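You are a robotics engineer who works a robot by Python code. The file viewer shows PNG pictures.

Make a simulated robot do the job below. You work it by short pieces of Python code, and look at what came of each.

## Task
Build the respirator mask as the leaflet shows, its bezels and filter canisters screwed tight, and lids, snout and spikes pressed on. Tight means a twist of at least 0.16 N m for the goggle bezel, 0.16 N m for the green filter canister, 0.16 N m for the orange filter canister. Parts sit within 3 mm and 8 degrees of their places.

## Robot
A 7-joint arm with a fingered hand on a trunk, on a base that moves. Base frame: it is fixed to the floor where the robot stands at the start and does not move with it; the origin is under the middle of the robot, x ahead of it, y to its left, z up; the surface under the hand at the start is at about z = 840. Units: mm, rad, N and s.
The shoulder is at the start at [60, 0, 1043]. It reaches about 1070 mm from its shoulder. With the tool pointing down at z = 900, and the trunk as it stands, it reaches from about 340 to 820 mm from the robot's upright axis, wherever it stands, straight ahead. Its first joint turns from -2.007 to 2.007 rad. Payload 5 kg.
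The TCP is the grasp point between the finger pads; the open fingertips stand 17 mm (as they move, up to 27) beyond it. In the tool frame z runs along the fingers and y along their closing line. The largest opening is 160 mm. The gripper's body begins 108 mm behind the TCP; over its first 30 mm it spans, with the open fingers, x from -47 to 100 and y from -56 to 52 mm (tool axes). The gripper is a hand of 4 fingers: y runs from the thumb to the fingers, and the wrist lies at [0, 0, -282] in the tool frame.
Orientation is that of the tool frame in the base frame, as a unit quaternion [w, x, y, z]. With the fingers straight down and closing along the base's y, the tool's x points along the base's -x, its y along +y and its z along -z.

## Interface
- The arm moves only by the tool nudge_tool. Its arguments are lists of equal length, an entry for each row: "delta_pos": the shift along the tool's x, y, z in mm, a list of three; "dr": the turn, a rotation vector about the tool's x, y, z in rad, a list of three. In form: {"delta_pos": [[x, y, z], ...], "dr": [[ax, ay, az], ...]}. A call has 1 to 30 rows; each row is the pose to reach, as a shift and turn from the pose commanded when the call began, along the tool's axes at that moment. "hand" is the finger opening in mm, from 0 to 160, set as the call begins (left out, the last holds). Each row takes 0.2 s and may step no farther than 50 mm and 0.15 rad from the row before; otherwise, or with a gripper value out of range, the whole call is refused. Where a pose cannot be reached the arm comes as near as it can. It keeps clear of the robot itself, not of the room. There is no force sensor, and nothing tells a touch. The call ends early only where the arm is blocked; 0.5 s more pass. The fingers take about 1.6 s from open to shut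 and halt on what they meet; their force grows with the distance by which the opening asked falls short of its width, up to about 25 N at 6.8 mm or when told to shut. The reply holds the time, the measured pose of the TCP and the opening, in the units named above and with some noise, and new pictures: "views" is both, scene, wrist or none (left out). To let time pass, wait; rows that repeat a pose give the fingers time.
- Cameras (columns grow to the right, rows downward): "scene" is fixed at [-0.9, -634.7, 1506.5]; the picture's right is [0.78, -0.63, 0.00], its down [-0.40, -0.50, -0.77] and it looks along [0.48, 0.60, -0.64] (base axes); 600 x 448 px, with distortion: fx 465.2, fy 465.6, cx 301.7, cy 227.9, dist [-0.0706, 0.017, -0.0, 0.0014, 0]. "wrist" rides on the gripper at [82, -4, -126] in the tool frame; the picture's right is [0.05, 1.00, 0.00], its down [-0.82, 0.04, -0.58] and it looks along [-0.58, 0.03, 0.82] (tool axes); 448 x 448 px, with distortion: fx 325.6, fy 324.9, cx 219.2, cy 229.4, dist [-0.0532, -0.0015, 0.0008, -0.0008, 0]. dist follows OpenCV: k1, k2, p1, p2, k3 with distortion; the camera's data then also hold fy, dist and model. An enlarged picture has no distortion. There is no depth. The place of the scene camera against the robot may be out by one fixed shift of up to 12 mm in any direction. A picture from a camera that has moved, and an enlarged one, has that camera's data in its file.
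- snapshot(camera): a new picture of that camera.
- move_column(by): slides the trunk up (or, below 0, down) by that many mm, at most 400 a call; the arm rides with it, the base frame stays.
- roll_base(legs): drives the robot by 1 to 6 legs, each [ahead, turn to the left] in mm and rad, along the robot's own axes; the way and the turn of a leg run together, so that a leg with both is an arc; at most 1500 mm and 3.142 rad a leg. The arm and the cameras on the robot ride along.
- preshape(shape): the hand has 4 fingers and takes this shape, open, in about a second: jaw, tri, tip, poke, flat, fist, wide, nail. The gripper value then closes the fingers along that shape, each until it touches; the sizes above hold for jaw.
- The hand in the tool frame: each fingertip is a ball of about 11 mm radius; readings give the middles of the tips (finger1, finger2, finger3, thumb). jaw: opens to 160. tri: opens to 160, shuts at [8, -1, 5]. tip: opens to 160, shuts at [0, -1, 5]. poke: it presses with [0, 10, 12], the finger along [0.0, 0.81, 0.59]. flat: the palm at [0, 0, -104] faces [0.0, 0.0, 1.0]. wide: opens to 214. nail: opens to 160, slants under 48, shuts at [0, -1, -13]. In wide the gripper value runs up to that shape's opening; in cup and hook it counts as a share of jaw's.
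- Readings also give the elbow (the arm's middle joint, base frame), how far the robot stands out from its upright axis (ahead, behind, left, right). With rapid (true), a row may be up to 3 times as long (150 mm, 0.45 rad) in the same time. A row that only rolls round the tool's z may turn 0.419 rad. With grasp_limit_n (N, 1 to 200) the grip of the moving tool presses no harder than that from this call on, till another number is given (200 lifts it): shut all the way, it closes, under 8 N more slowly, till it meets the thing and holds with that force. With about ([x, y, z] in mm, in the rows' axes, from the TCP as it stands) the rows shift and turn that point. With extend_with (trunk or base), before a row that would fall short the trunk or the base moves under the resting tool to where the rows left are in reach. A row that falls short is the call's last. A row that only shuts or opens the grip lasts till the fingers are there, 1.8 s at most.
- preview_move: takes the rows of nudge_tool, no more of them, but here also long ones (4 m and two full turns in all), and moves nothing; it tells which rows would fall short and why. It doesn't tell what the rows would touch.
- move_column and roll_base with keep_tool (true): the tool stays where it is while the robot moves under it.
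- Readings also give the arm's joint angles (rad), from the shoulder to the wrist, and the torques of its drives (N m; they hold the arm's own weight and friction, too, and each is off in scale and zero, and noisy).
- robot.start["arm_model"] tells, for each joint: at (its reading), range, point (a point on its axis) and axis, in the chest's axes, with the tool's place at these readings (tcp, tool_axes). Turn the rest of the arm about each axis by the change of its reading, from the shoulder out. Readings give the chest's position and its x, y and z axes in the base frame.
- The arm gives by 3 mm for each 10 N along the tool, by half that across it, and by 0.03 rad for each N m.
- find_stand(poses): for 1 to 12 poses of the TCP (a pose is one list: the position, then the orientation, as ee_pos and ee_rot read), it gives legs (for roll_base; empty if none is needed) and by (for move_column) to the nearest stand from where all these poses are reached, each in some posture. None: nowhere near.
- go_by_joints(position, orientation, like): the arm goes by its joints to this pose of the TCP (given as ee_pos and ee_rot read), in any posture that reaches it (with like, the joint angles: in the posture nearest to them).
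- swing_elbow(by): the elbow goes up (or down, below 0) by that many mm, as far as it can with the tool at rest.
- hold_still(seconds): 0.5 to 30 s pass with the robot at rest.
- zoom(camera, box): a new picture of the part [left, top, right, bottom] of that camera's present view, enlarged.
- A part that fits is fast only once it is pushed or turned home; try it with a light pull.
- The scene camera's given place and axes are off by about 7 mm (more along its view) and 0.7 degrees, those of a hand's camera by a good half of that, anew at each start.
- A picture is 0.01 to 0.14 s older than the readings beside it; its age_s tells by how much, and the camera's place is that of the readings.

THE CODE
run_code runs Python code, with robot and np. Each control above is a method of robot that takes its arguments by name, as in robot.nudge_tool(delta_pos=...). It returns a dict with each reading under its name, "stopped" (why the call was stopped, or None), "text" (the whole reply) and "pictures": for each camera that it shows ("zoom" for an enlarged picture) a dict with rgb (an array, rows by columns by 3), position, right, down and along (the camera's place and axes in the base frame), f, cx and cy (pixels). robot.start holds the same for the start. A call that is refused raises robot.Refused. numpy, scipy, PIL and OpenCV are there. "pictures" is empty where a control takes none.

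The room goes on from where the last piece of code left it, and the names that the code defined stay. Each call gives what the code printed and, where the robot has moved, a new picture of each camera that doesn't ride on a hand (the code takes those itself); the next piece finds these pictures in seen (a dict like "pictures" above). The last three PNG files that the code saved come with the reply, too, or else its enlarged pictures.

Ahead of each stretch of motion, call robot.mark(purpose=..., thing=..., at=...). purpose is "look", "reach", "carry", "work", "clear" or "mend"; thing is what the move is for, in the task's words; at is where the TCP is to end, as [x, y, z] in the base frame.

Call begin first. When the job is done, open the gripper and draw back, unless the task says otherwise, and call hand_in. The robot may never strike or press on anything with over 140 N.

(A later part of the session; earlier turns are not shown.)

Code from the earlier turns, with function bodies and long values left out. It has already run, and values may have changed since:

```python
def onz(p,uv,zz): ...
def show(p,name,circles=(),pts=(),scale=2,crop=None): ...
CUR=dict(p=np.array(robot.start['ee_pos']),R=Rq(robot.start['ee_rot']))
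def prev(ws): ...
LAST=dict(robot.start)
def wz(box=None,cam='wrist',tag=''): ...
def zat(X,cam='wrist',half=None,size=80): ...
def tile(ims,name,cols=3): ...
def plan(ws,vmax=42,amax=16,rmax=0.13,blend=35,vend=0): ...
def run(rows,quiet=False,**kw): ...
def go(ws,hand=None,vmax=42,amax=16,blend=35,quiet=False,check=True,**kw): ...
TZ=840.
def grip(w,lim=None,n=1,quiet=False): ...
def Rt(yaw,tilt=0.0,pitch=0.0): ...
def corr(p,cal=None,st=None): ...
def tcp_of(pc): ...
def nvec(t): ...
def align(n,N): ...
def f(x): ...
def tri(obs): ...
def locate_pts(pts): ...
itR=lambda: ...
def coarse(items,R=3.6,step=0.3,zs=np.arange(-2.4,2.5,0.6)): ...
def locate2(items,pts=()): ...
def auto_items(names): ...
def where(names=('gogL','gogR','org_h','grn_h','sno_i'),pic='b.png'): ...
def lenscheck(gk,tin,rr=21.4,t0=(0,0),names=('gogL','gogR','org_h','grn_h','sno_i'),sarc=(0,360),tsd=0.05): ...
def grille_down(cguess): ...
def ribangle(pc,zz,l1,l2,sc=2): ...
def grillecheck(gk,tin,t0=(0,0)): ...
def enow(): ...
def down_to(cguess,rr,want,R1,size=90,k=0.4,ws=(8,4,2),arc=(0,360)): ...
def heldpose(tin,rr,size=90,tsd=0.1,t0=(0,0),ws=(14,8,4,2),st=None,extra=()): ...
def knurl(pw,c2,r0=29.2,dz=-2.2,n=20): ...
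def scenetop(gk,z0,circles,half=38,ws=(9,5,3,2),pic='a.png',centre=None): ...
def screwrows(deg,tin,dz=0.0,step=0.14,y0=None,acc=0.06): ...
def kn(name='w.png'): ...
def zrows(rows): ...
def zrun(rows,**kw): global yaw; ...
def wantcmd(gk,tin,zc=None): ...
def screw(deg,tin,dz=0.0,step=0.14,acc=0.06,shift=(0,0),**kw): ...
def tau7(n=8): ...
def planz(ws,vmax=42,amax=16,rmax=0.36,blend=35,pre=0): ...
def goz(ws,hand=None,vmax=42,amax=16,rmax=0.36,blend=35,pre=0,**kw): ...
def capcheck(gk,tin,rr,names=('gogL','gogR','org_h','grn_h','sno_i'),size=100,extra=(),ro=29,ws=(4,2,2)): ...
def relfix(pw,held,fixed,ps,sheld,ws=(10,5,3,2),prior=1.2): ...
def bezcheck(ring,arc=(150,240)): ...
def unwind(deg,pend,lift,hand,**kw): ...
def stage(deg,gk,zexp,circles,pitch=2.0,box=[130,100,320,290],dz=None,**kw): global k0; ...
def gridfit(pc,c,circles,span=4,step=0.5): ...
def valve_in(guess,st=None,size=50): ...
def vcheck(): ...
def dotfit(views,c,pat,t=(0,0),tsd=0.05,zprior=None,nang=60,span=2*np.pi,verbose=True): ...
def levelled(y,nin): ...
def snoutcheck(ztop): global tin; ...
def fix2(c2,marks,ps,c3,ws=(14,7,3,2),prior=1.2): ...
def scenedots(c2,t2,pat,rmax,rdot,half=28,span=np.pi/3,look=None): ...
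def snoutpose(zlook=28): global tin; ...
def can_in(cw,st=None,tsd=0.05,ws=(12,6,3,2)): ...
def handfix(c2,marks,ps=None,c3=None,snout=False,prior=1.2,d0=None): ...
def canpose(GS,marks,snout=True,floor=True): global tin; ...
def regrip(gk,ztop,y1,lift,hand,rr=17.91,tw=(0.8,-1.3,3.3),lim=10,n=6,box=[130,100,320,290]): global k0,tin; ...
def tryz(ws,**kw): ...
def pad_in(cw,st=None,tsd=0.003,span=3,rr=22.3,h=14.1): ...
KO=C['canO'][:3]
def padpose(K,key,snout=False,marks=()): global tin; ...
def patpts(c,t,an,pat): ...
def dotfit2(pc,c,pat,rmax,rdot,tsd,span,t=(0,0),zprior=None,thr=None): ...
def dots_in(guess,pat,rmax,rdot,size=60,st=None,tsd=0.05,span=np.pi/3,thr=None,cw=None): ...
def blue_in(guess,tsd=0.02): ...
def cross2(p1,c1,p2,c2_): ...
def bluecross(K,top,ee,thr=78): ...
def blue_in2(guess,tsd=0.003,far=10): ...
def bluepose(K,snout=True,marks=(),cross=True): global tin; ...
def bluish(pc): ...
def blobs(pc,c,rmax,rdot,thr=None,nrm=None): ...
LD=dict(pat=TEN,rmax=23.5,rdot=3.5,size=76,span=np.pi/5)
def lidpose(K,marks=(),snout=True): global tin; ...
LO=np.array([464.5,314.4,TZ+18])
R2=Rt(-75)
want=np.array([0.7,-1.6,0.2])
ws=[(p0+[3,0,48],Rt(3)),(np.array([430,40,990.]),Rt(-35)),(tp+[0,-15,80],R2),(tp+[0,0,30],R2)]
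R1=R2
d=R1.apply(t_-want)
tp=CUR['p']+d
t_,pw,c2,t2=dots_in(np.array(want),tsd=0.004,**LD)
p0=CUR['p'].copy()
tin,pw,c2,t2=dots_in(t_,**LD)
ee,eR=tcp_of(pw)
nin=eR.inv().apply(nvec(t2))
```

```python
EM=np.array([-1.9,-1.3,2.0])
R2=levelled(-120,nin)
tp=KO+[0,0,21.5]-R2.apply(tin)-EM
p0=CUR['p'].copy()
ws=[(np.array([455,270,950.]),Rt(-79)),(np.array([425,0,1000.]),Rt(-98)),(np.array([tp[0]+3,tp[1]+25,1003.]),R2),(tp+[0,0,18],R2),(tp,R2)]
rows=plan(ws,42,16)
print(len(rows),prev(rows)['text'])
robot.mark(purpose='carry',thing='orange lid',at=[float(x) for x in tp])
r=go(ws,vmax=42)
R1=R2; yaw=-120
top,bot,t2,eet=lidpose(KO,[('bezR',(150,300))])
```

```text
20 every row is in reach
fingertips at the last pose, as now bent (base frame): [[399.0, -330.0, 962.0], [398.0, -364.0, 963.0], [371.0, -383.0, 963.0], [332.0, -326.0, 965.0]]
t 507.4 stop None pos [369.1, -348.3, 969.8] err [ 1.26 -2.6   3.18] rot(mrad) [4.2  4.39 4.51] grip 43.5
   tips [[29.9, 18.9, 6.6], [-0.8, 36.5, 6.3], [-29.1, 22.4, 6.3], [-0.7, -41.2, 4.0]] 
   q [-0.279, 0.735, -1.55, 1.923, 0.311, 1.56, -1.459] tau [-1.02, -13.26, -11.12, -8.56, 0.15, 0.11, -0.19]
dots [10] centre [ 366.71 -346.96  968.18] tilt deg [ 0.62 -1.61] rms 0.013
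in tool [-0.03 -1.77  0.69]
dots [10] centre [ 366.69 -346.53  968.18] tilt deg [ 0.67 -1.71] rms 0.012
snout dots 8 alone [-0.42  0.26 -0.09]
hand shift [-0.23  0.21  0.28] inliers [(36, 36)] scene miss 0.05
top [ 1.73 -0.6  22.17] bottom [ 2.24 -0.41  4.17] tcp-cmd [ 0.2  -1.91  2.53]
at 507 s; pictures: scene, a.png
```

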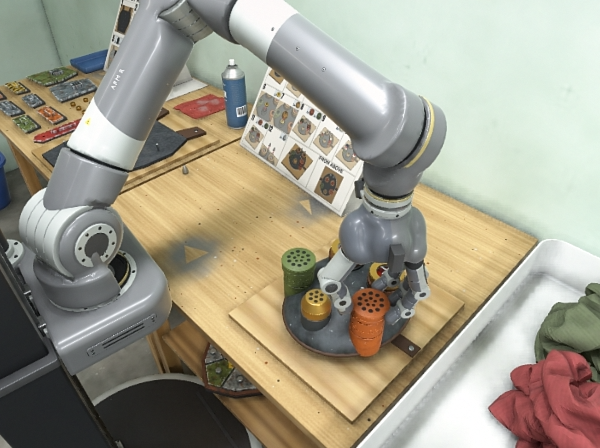

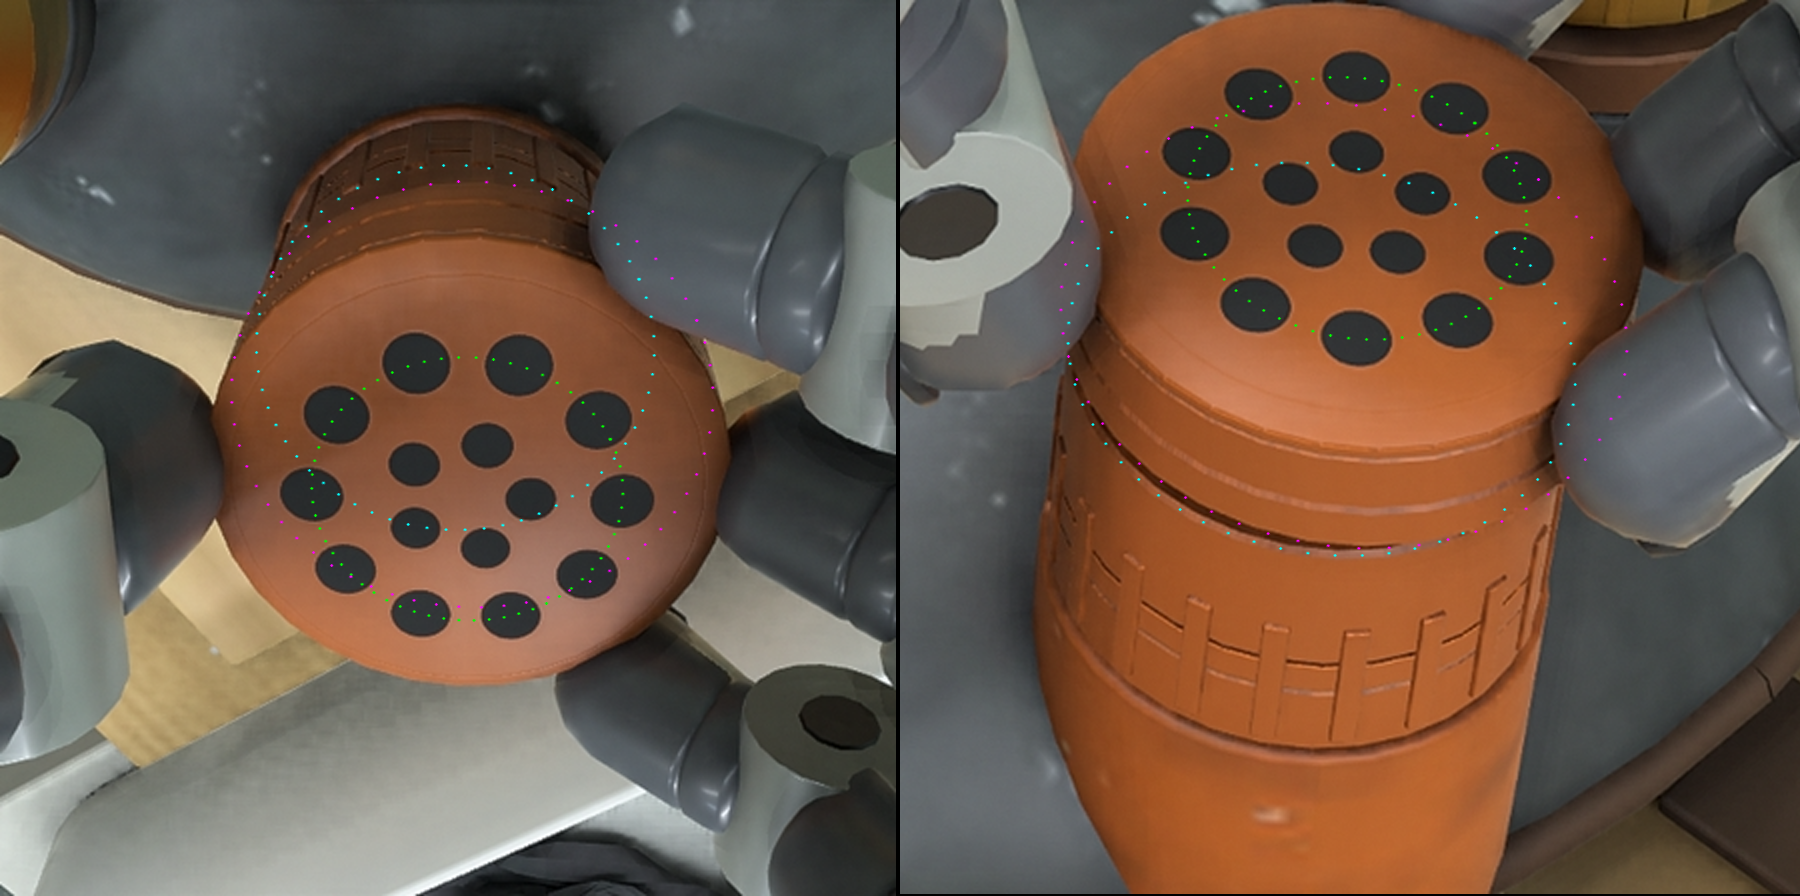

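```python
n=nvec(t2); dR=align(n,[0,0,1.])
Rn=dR*R1
# where the lid's bottom is relative to the TCP after levelling
b_rel=dR.apply(bot-eet)
goal=KO+[0,0,1.2]
d=goal-(eet+b_rel); print(d)
d[:2]*=0.85
tp=CUR['p']+d
robot.mark(purpose='carry',thing='orange lid',at=[float(x) for x in tp])
r=run([(tp,Rn)])
R1=Rn
top,bot,t2,eet=lidpose(KO,[('bezR',(150,300))])
```

```text
[-1.71  0.61 -3.  ]
t 508.1 stop None pos [366.7, -346.3, 967.2] err [ 0.31 -1.12  3.59] rot(mrad) [ 0.32 -2.11  2.84] grip 43.5
   tips [[29.9, 18.9, 6.6], [-0.8, 36.5, 6.3], [-29.1, 22.4, 6.3], [-0.7, -41.2, 4.0]] 
   q [-0.293, 0.752, -1.557, 1.93, 0.309, 1.546, -1.445] tau [-0.17, -15.43, -10.98, -8.75, 0.04, 0.22, -0.35]
dots [10] centre [ 363.92 -345.76  963.6 ] tilt deg [-0.23 -0.22] rms 0.016
in tool [-0.03 -1.78  0.69]
dots [10] centre [ 365.26 -345.63  963.61] tilt deg [-0.16 -0.44] rms 0.016
snout dots 7 alone [ 0.72 -0.45  0.94]
hand shift [ 0.71 -0.66  1.19] inliers [(36, 36)] scene miss 0.23
top [-0.12 -0.28 18.49] bottom [-0.05 -0.35  0.49] tcp-cmd [-0.18 -2.1   1.84]
at 508 s; pictures: scene, a.png
```

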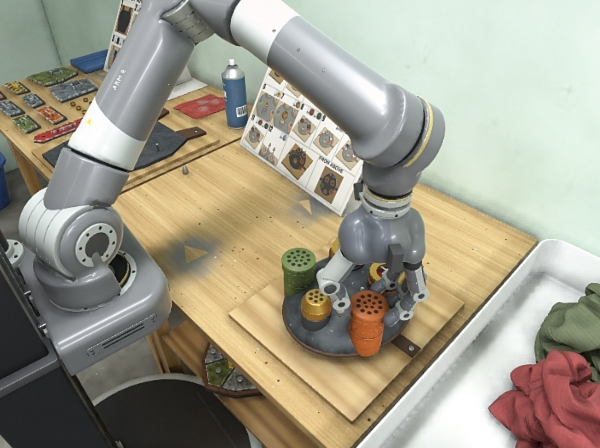

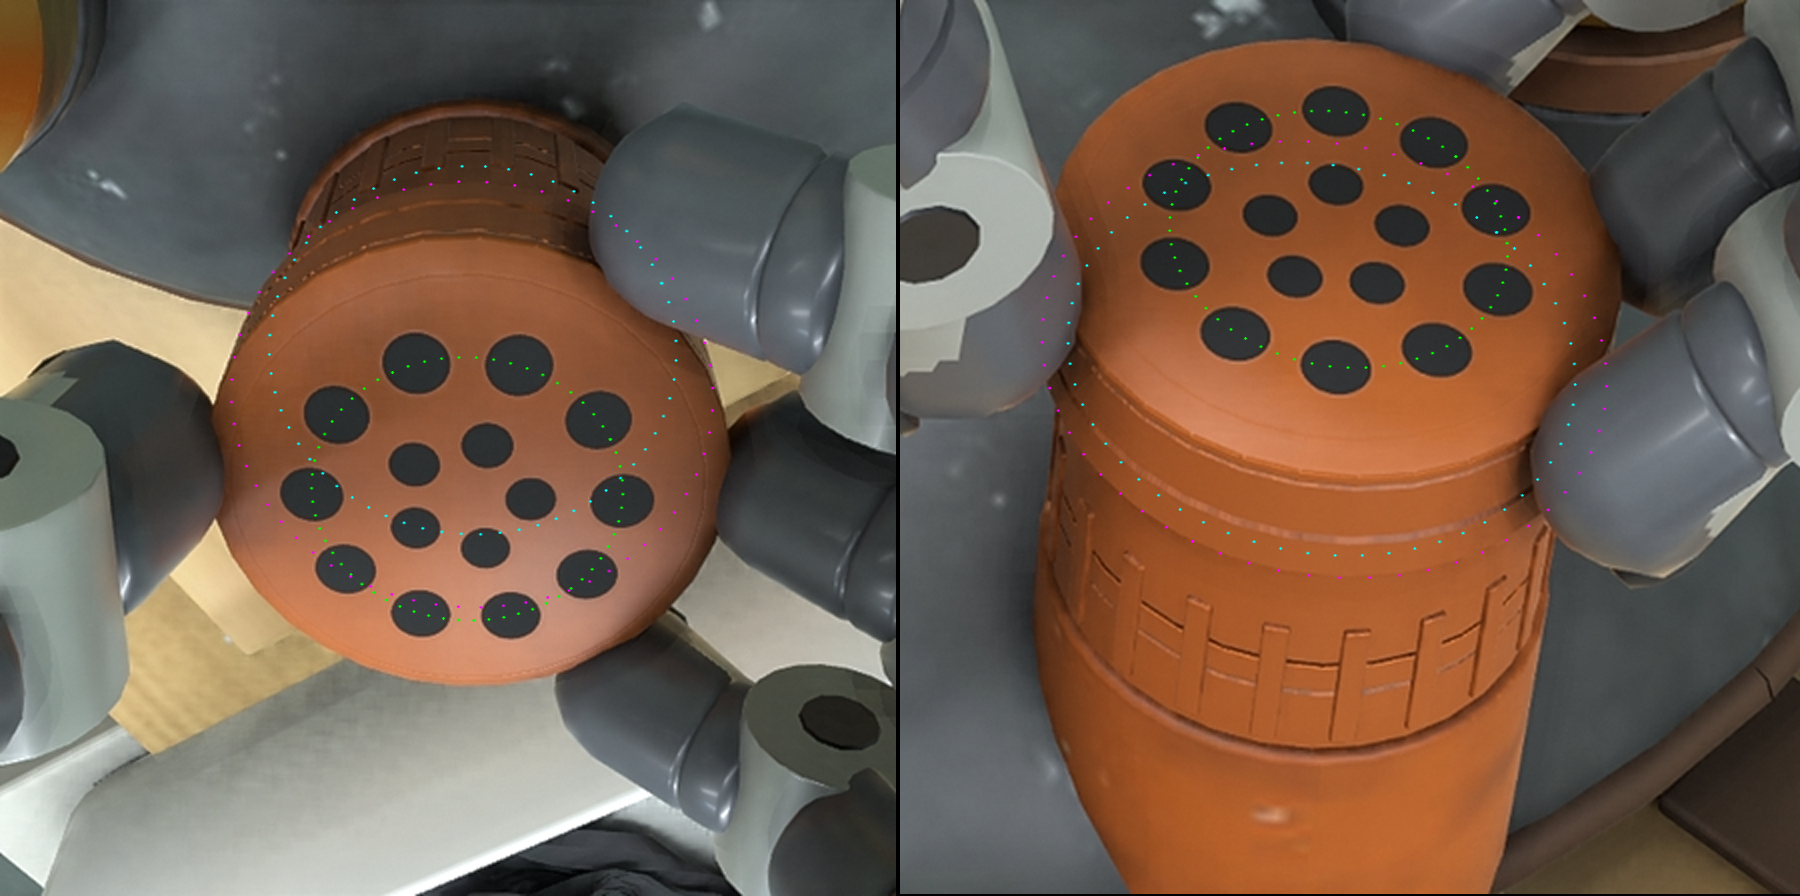

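```python
p0=CUR['p'].copy(); tp=p0+[0,0.2,-3.0]
robot.mark(purpose='work',thing='orange lid',at=[float(x) for x in tp])
r=run([(p0+[0,0.2,-1.5],R1),(tp,R1)])
top,bot,t2,eet=lidpose(KO,[('bezR',(150,300))])
```

```text
t 508.8 stop None pos [367.7, -347.6, 963.4] err [ 1.31 -2.62  2.79] rot(mrad) [-0.68 -0.38  2.85] grip 43.6
   tips [[29.8, 20.3, 6.0], [-0.8, 36.5, 6.3], [-29.1, 22.4, 6.3], [0.4, -40.1, 3.8]] 
   q [-0.293, 0.754, -1.553, 1.937, 0.316, 1.538, -1.445] tau [-0.32, -14.39, -11.35, -8.32, 0.03, 0.16, -0.17]
dots [10] centre [ 365.05 -345.    961.19] tilt deg [-0.75  0.05] rms 0.014
in tool [ 0.03 -1.56  0.73]
dots [10] centre [ 364.55 -345.44  961.18] tilt deg [-0.77 -0.06] rms 0.008
snout dots 7 alone [-0.72 -0.59  0.07]
hand shift [-0.68 -0.64  0.26] inliers [(36, 36)] scene miss 0.06
top [-0.38  0.5  15.14] bottom [-0.4   0.26 -2.86] tcp-cmd [-0.65 -1.47  1.53]
at 509 s; pictures: scene, a.png
```

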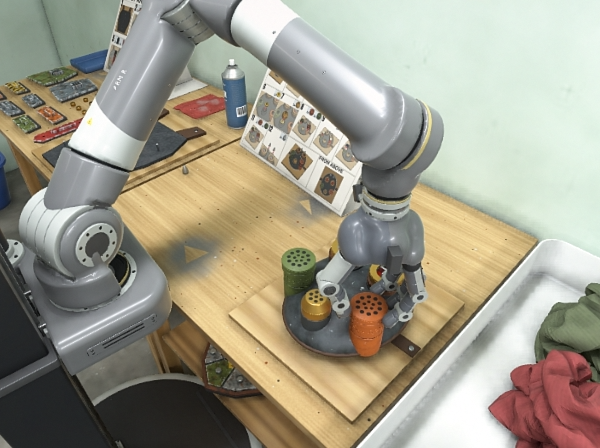

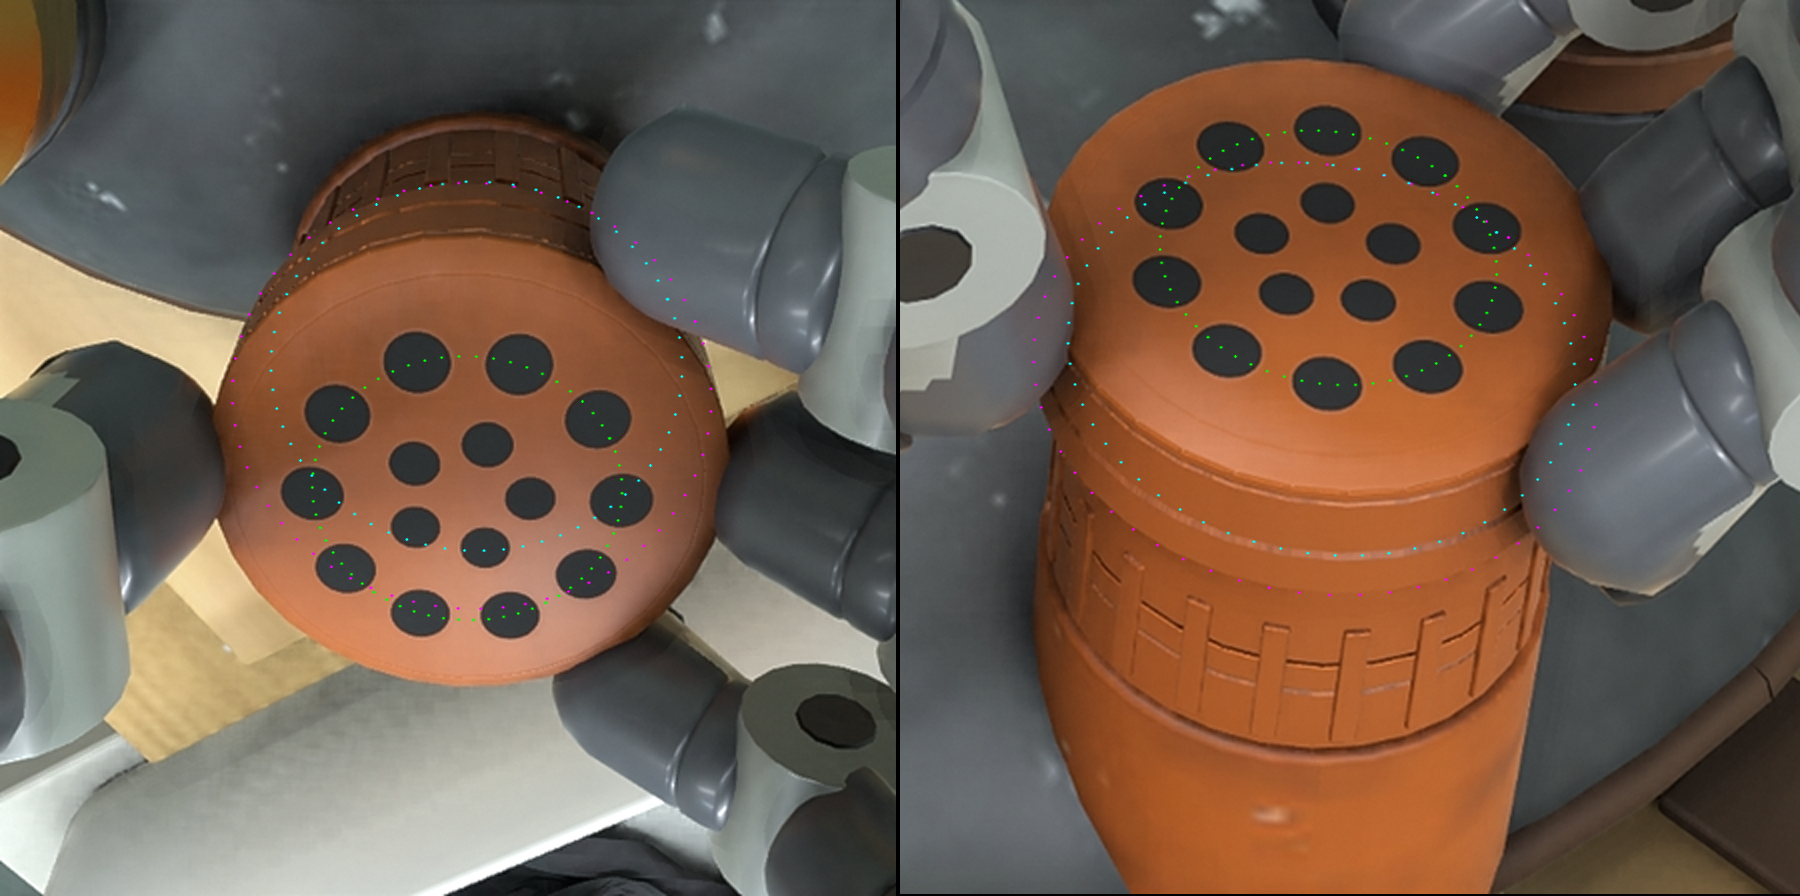

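```python
p0=CUR['p'].copy(); tp=p0+[0.2,-0.2,-11.4]
robot.mark(purpose='work',thing='orange lid',at=[float(x) for x in tp])
r=run([(p0+(tp-p0)*f,R1) for f in (0.12,0.3,0.5,0.7,0.87,1.0)],hand=0.0,grasp_limit_n=22)
top,bot,t2,eet=lidpose(KO,[('bezR',(150,300))])
```

```text
t 510.3 stop None pos [366.7, -345.4, 958.6] err [ 0.11 -0.22  9.39] rot(mrad) [-0.42 -4.85  2.85] grip 42.3
   tips [[30.8, 19.0, 5.9], [0.2, 36.1, 5.3], [-30.1, 19.8, 6.0], [-0.4, -39.4, 4.1]] 
   q [-0.286, 0.756, -1.541, 1.944, 0.33, 1.525, -1.447] tau [-0.4, -11.53, -6.82, -2.64, -0.3, -0.05, -0.14]
dots [10] centre [ 363.74 -344.13  958.79] tilt deg [-0.08  0.13] rms 0.017
in tool [-0.11 -0.98 -0.99]
dots [10] centre [ 364.08 -346.    958.78] tilt deg [-0.18 -0.01] rms 0.017
snout dots 7 alone [ 0.62 -1.61 -0.97]
hand shift [ 0.74 -1.65 -0.59] inliers [(37, 37)] scene miss 0.09
top [-0.27  0.37 11.9 ] bottom [-0.3   0.34 -6.1 ] tcp-cmd [-1.21 -0.99  7.97]
at 510 s; pictures: scene, a.png
```

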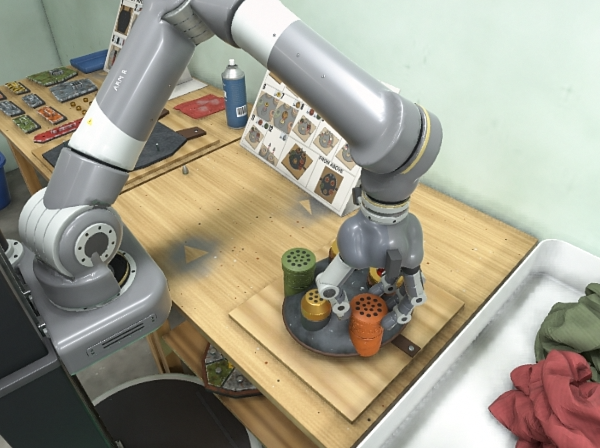

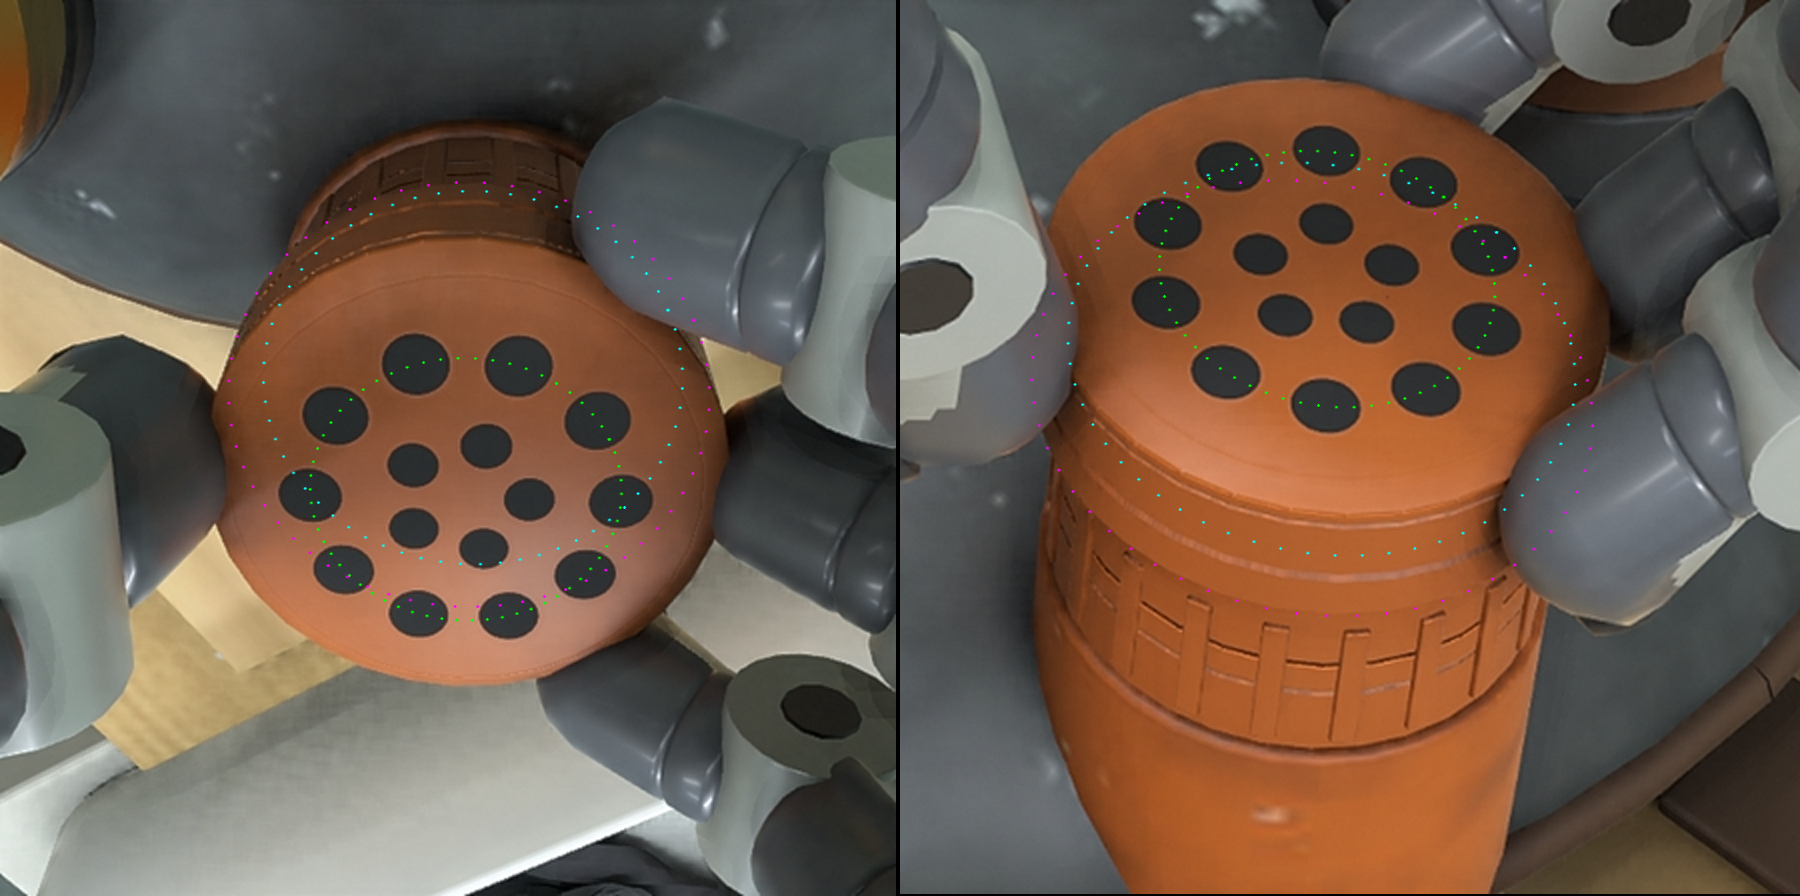

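```python
p0=CUR['p'].copy(); tp=p0+[0,0,11.5]
robot.mark(purpose='work',thing='orange lid',at=[float(x) for x in tp])
r=run([(p0+(tp-p0)*f,R1) for f in (0.35,0.7,1.0)])
top,bot,t2,eet=lidpose(KO,[('bezR',(150,300))])
```

```text
t 511.2 stop None pos [366.5, -347.0, 960.9] err [-0.09 -1.82  0.19] rot(mrad) [ 3.78 -0.11  2.79] grip 41.8
   tips [[30.8, 19.0, 5.9], [-0.2, 36.1, 6.5], [-29.6, 20.8, 5.6], [-0.4, -39.4, 4.1]] 
   q [-0.288, 0.764, -1.552, 1.937, 0.325, 1.546, -1.459] tau [-1.21, -16.51, -13.17, -10.91, 0.4, 0.28, -0.24]
dots [10] centre [ 364.48 -344.61  957.34] tilt deg [-0.04 -0.09] rms 0.013
in tool [-0.06 -1.04  0.84]
dots [10] centre [ 365.6  -345.36  957.36] tilt deg [-0.05 -0.17] rms 0.019
snout dots 8 alone [-0.18 -1.31  0.14]
hand shift [ 0.32 -1.57  1.2 ] inliers [(36, 36)] scene miss 0.15
top [ 0.04 -0.04 12.24] bottom [ 0.07 -0.05 -5.76] tcp-cmd [-0.84 -1.47 -1.35]
at 511 s; pictures: scene, a.png
```

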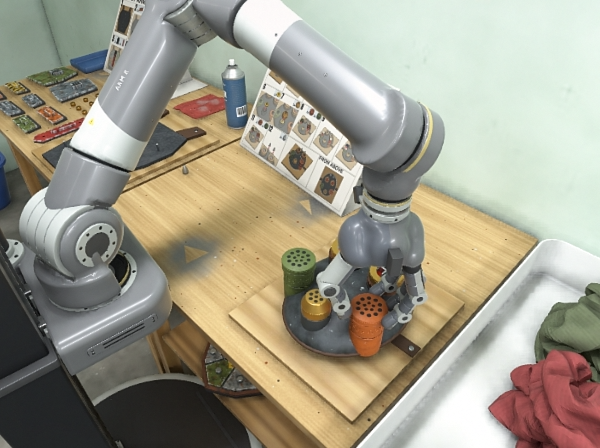

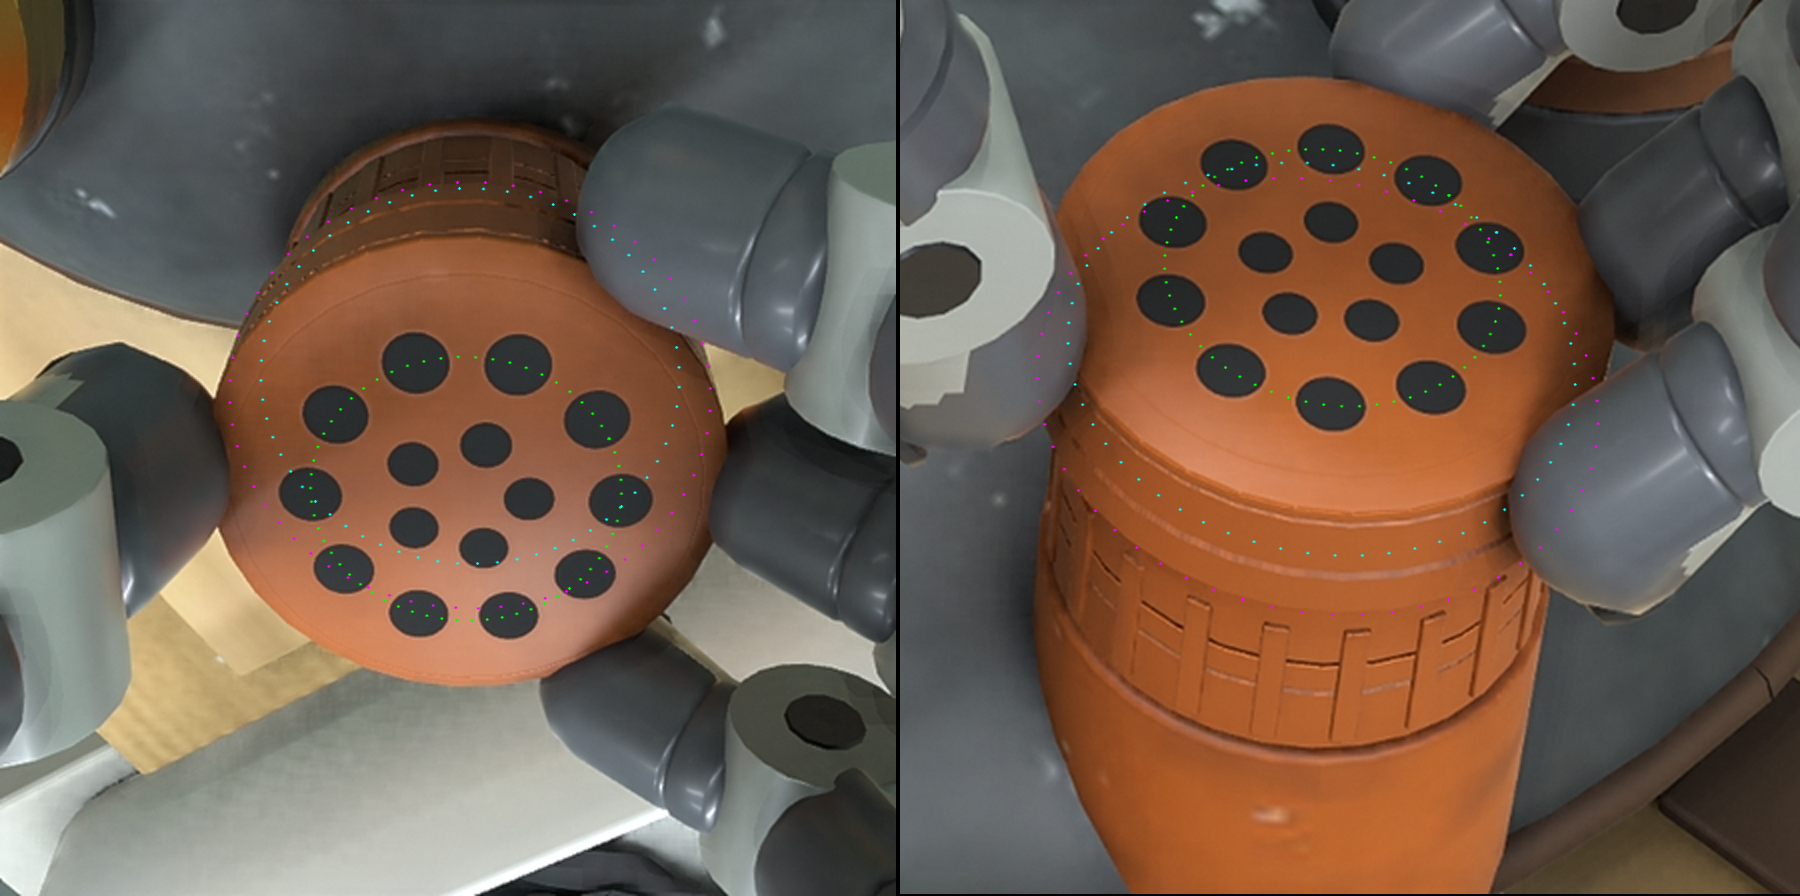

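```python
p0=CUR['p'].copy(); tp=p0+[0,0,-2.5]
robot.mark(purpose='clear',thing='orange lid',at=[float(x) for x in tp])
r=run([(tp,R1)])
r=grip(76,10,n=1)
pa=corr(zat(np.array([398,337,852.]),'scene',half=14))
pb=corr(zat(np.array([632.7,-212,852.]),'scene',half=14))
pl=wz([275,125,385,210],'scene')
tile([show(pa,None,crop=(75,0,525,447)),show(pb,None,crop=(75,0,525,447))],'a.png',2)
show(pl,'b.png')
```

```text
t 511.5 stop None pos [366.4, -347.0, 960.8] err [-0.19 -1.82  2.59] rot(mrad) [2.78 1.62 2.8 ] grip 41.8
   tips [[30.8, 19.0, 5.9], [-0.2, 36.1, 6.5], [-29.6, 20.8, 5.6], [-0.4, -39.4, 4.1]] 
   q [-0.288, 0.766, -1.552, 1.939, 0.326, 1.543, -1.457] tau [-0.14, -14.89, -12.88, -10.11, 0.41, 0.01, -0.18]
t 512.9 stop None pos [365.8, -347.3, 959.9] err [-0.79 -2.12  1.69] rot(mrad) [ 2.05 -1.11  2.82] grip 76.7
   tips [[29.7, 47.4, 6.7], [-0.5, 48.5, 6.2], [-29.7, 47.6, 7.1], [-0.8, -51.6, 3.6]] 
   q [-0.291, 0.766, -1.555, 1.939, 0.328, 1.541, -1.456] tau [-0.42, -14.42, -11.12, -8.58, 0.19, 0.17, -0.26]
at 513 s; pictures: scene, a.png, b.png
```

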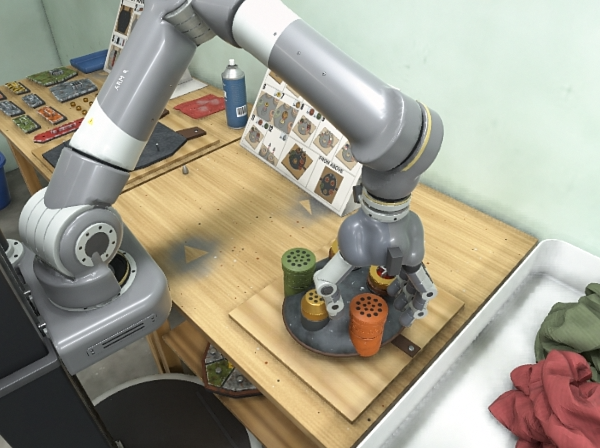

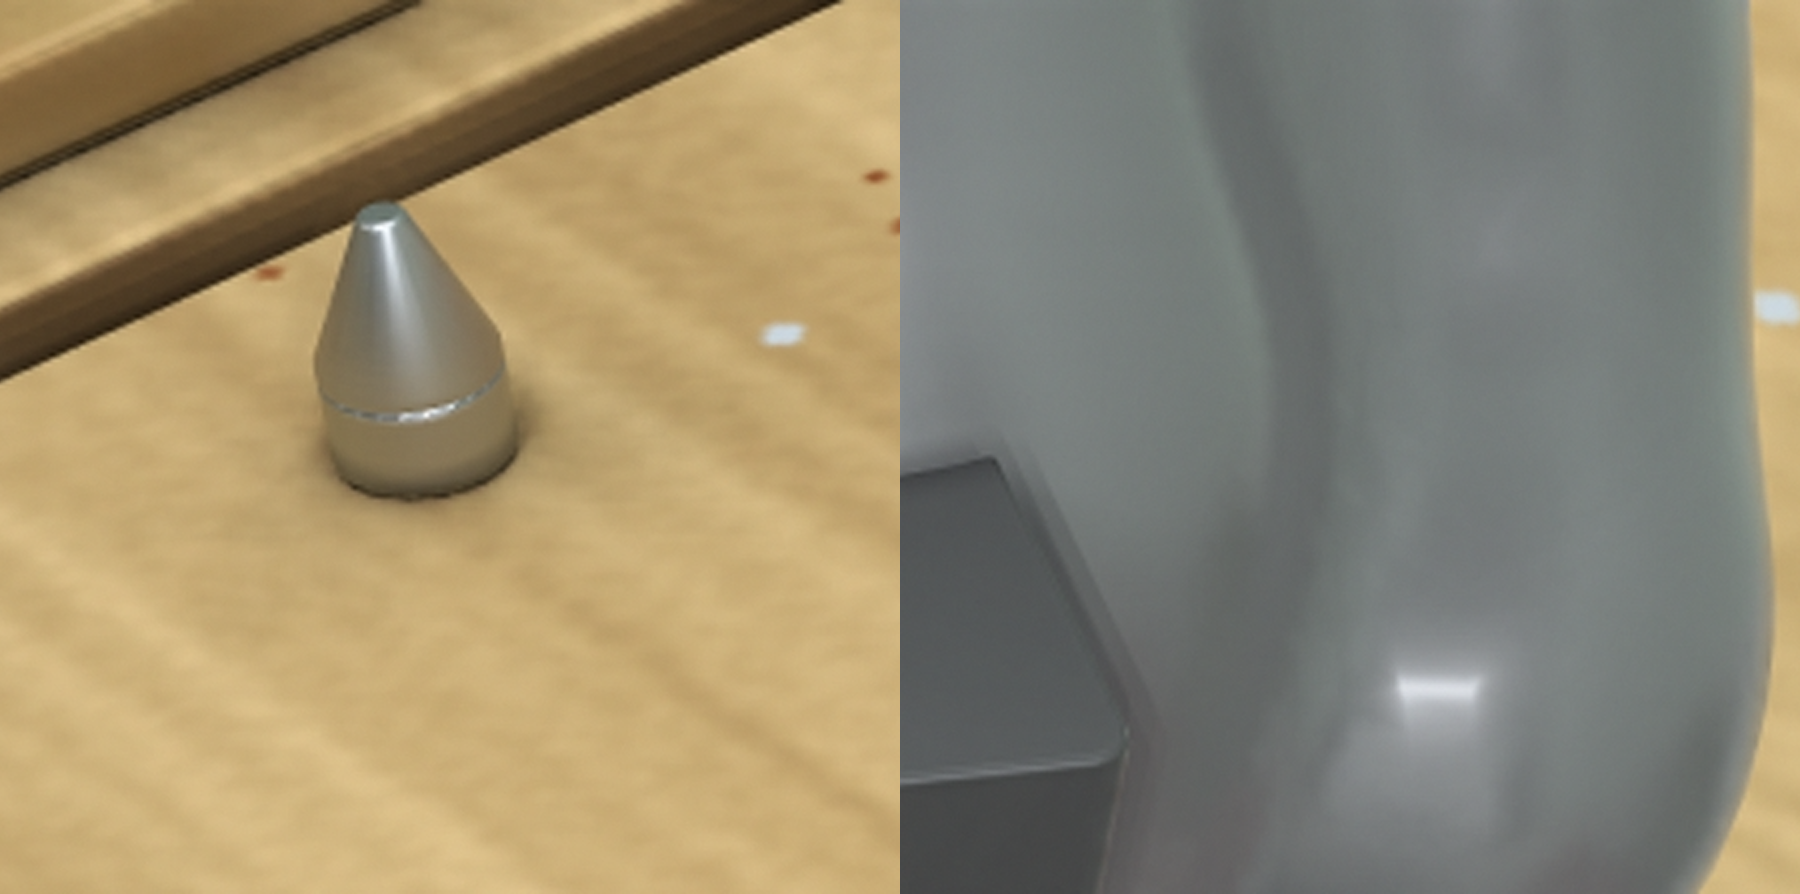

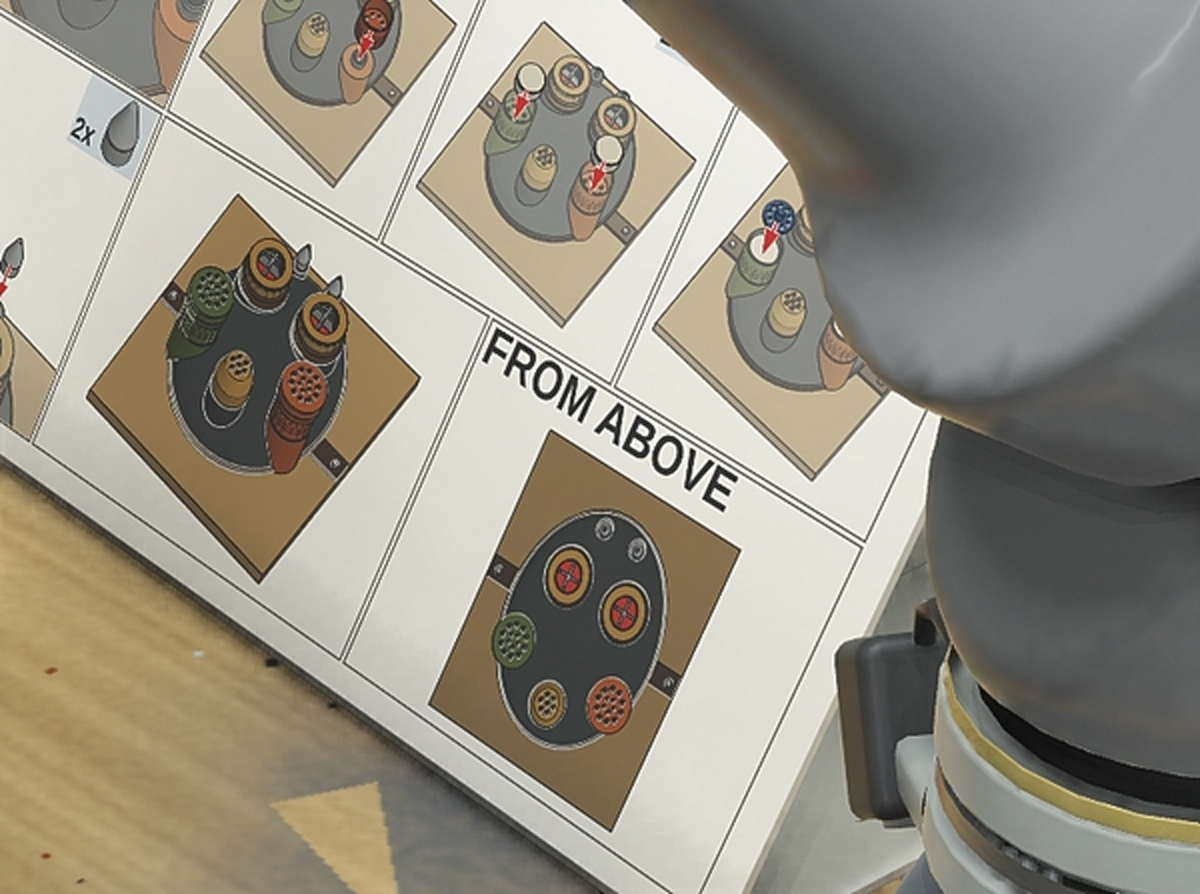

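```python
from scipy.optimize import least_squares
# hand-picked outline points (in the 2x tile, crop offset 75)
def px(u,v): return np.array([u/2+75-0.25,v/2-0.25])
base_pts=[(331,460),(350,485),(385,496),(420,498),(460,490),(495,475),(516,450)]
edge_pts=[(325,399),(350,412),(385,418),(420,417),(460,405),(490,386)]
tip_pts=[(358,218),(368,227),(385,227),(402,215),(395,204),(378,202),(363,208)]
def res(x):
    cx,cy,r,h1,h2,rt=x; out=[]
    for pts,z,rr in ((base_pts,TZ,r),(edge_pts,TZ+h1,r),(tip_pts,TZ+h2,rt)):
        for q in pts:
            X=onz(pa,px(*q),z); out.append(np.hypot(X[0]-cx,X[1]-cy)-rr)
    return out
s=least_squares(res,[398,337,8,8,26,2]); print(s.x,np.std(s.fun))
cx_,cy_,r_,h1_,h2_,rt_=s.x
print('neighbour edge',[onz(pa,px(*q),TZ) for q in ((0,382),(840,2))])
pw=corr(wz()); ee,eR=tcp_of(pw)
ps=corr(zat(ee+[0,0,30],'scene',half=50))
tile([show(pa,None,[([cx_,cy_,TZ],r_),([cx_,cy_,TZ+h1_],r_),([cx_,cy_,TZ+h2_],rt_)],crop=(75,0,525,447)),show(pw,None)],'a.png',2)
show(ps,'b.png',pts=[ee+eR.apply(t) for t in LAST['fingertips']])
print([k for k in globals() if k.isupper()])
```

```text
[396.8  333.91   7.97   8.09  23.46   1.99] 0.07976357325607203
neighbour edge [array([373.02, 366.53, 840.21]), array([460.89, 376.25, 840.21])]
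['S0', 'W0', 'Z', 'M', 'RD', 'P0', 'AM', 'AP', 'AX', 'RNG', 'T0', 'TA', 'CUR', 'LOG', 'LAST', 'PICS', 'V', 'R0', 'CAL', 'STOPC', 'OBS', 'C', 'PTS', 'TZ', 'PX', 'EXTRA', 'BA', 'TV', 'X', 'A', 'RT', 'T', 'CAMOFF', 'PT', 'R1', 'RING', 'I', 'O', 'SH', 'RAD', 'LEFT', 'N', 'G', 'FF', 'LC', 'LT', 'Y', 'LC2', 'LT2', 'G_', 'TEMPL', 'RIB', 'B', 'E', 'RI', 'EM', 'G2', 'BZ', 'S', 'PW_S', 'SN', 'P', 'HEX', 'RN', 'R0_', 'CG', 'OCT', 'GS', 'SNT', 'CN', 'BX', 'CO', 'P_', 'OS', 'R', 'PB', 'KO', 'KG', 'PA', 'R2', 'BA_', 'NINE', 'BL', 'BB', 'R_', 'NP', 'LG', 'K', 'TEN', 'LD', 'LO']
at 513 s; pictures: a.png, b.png
```

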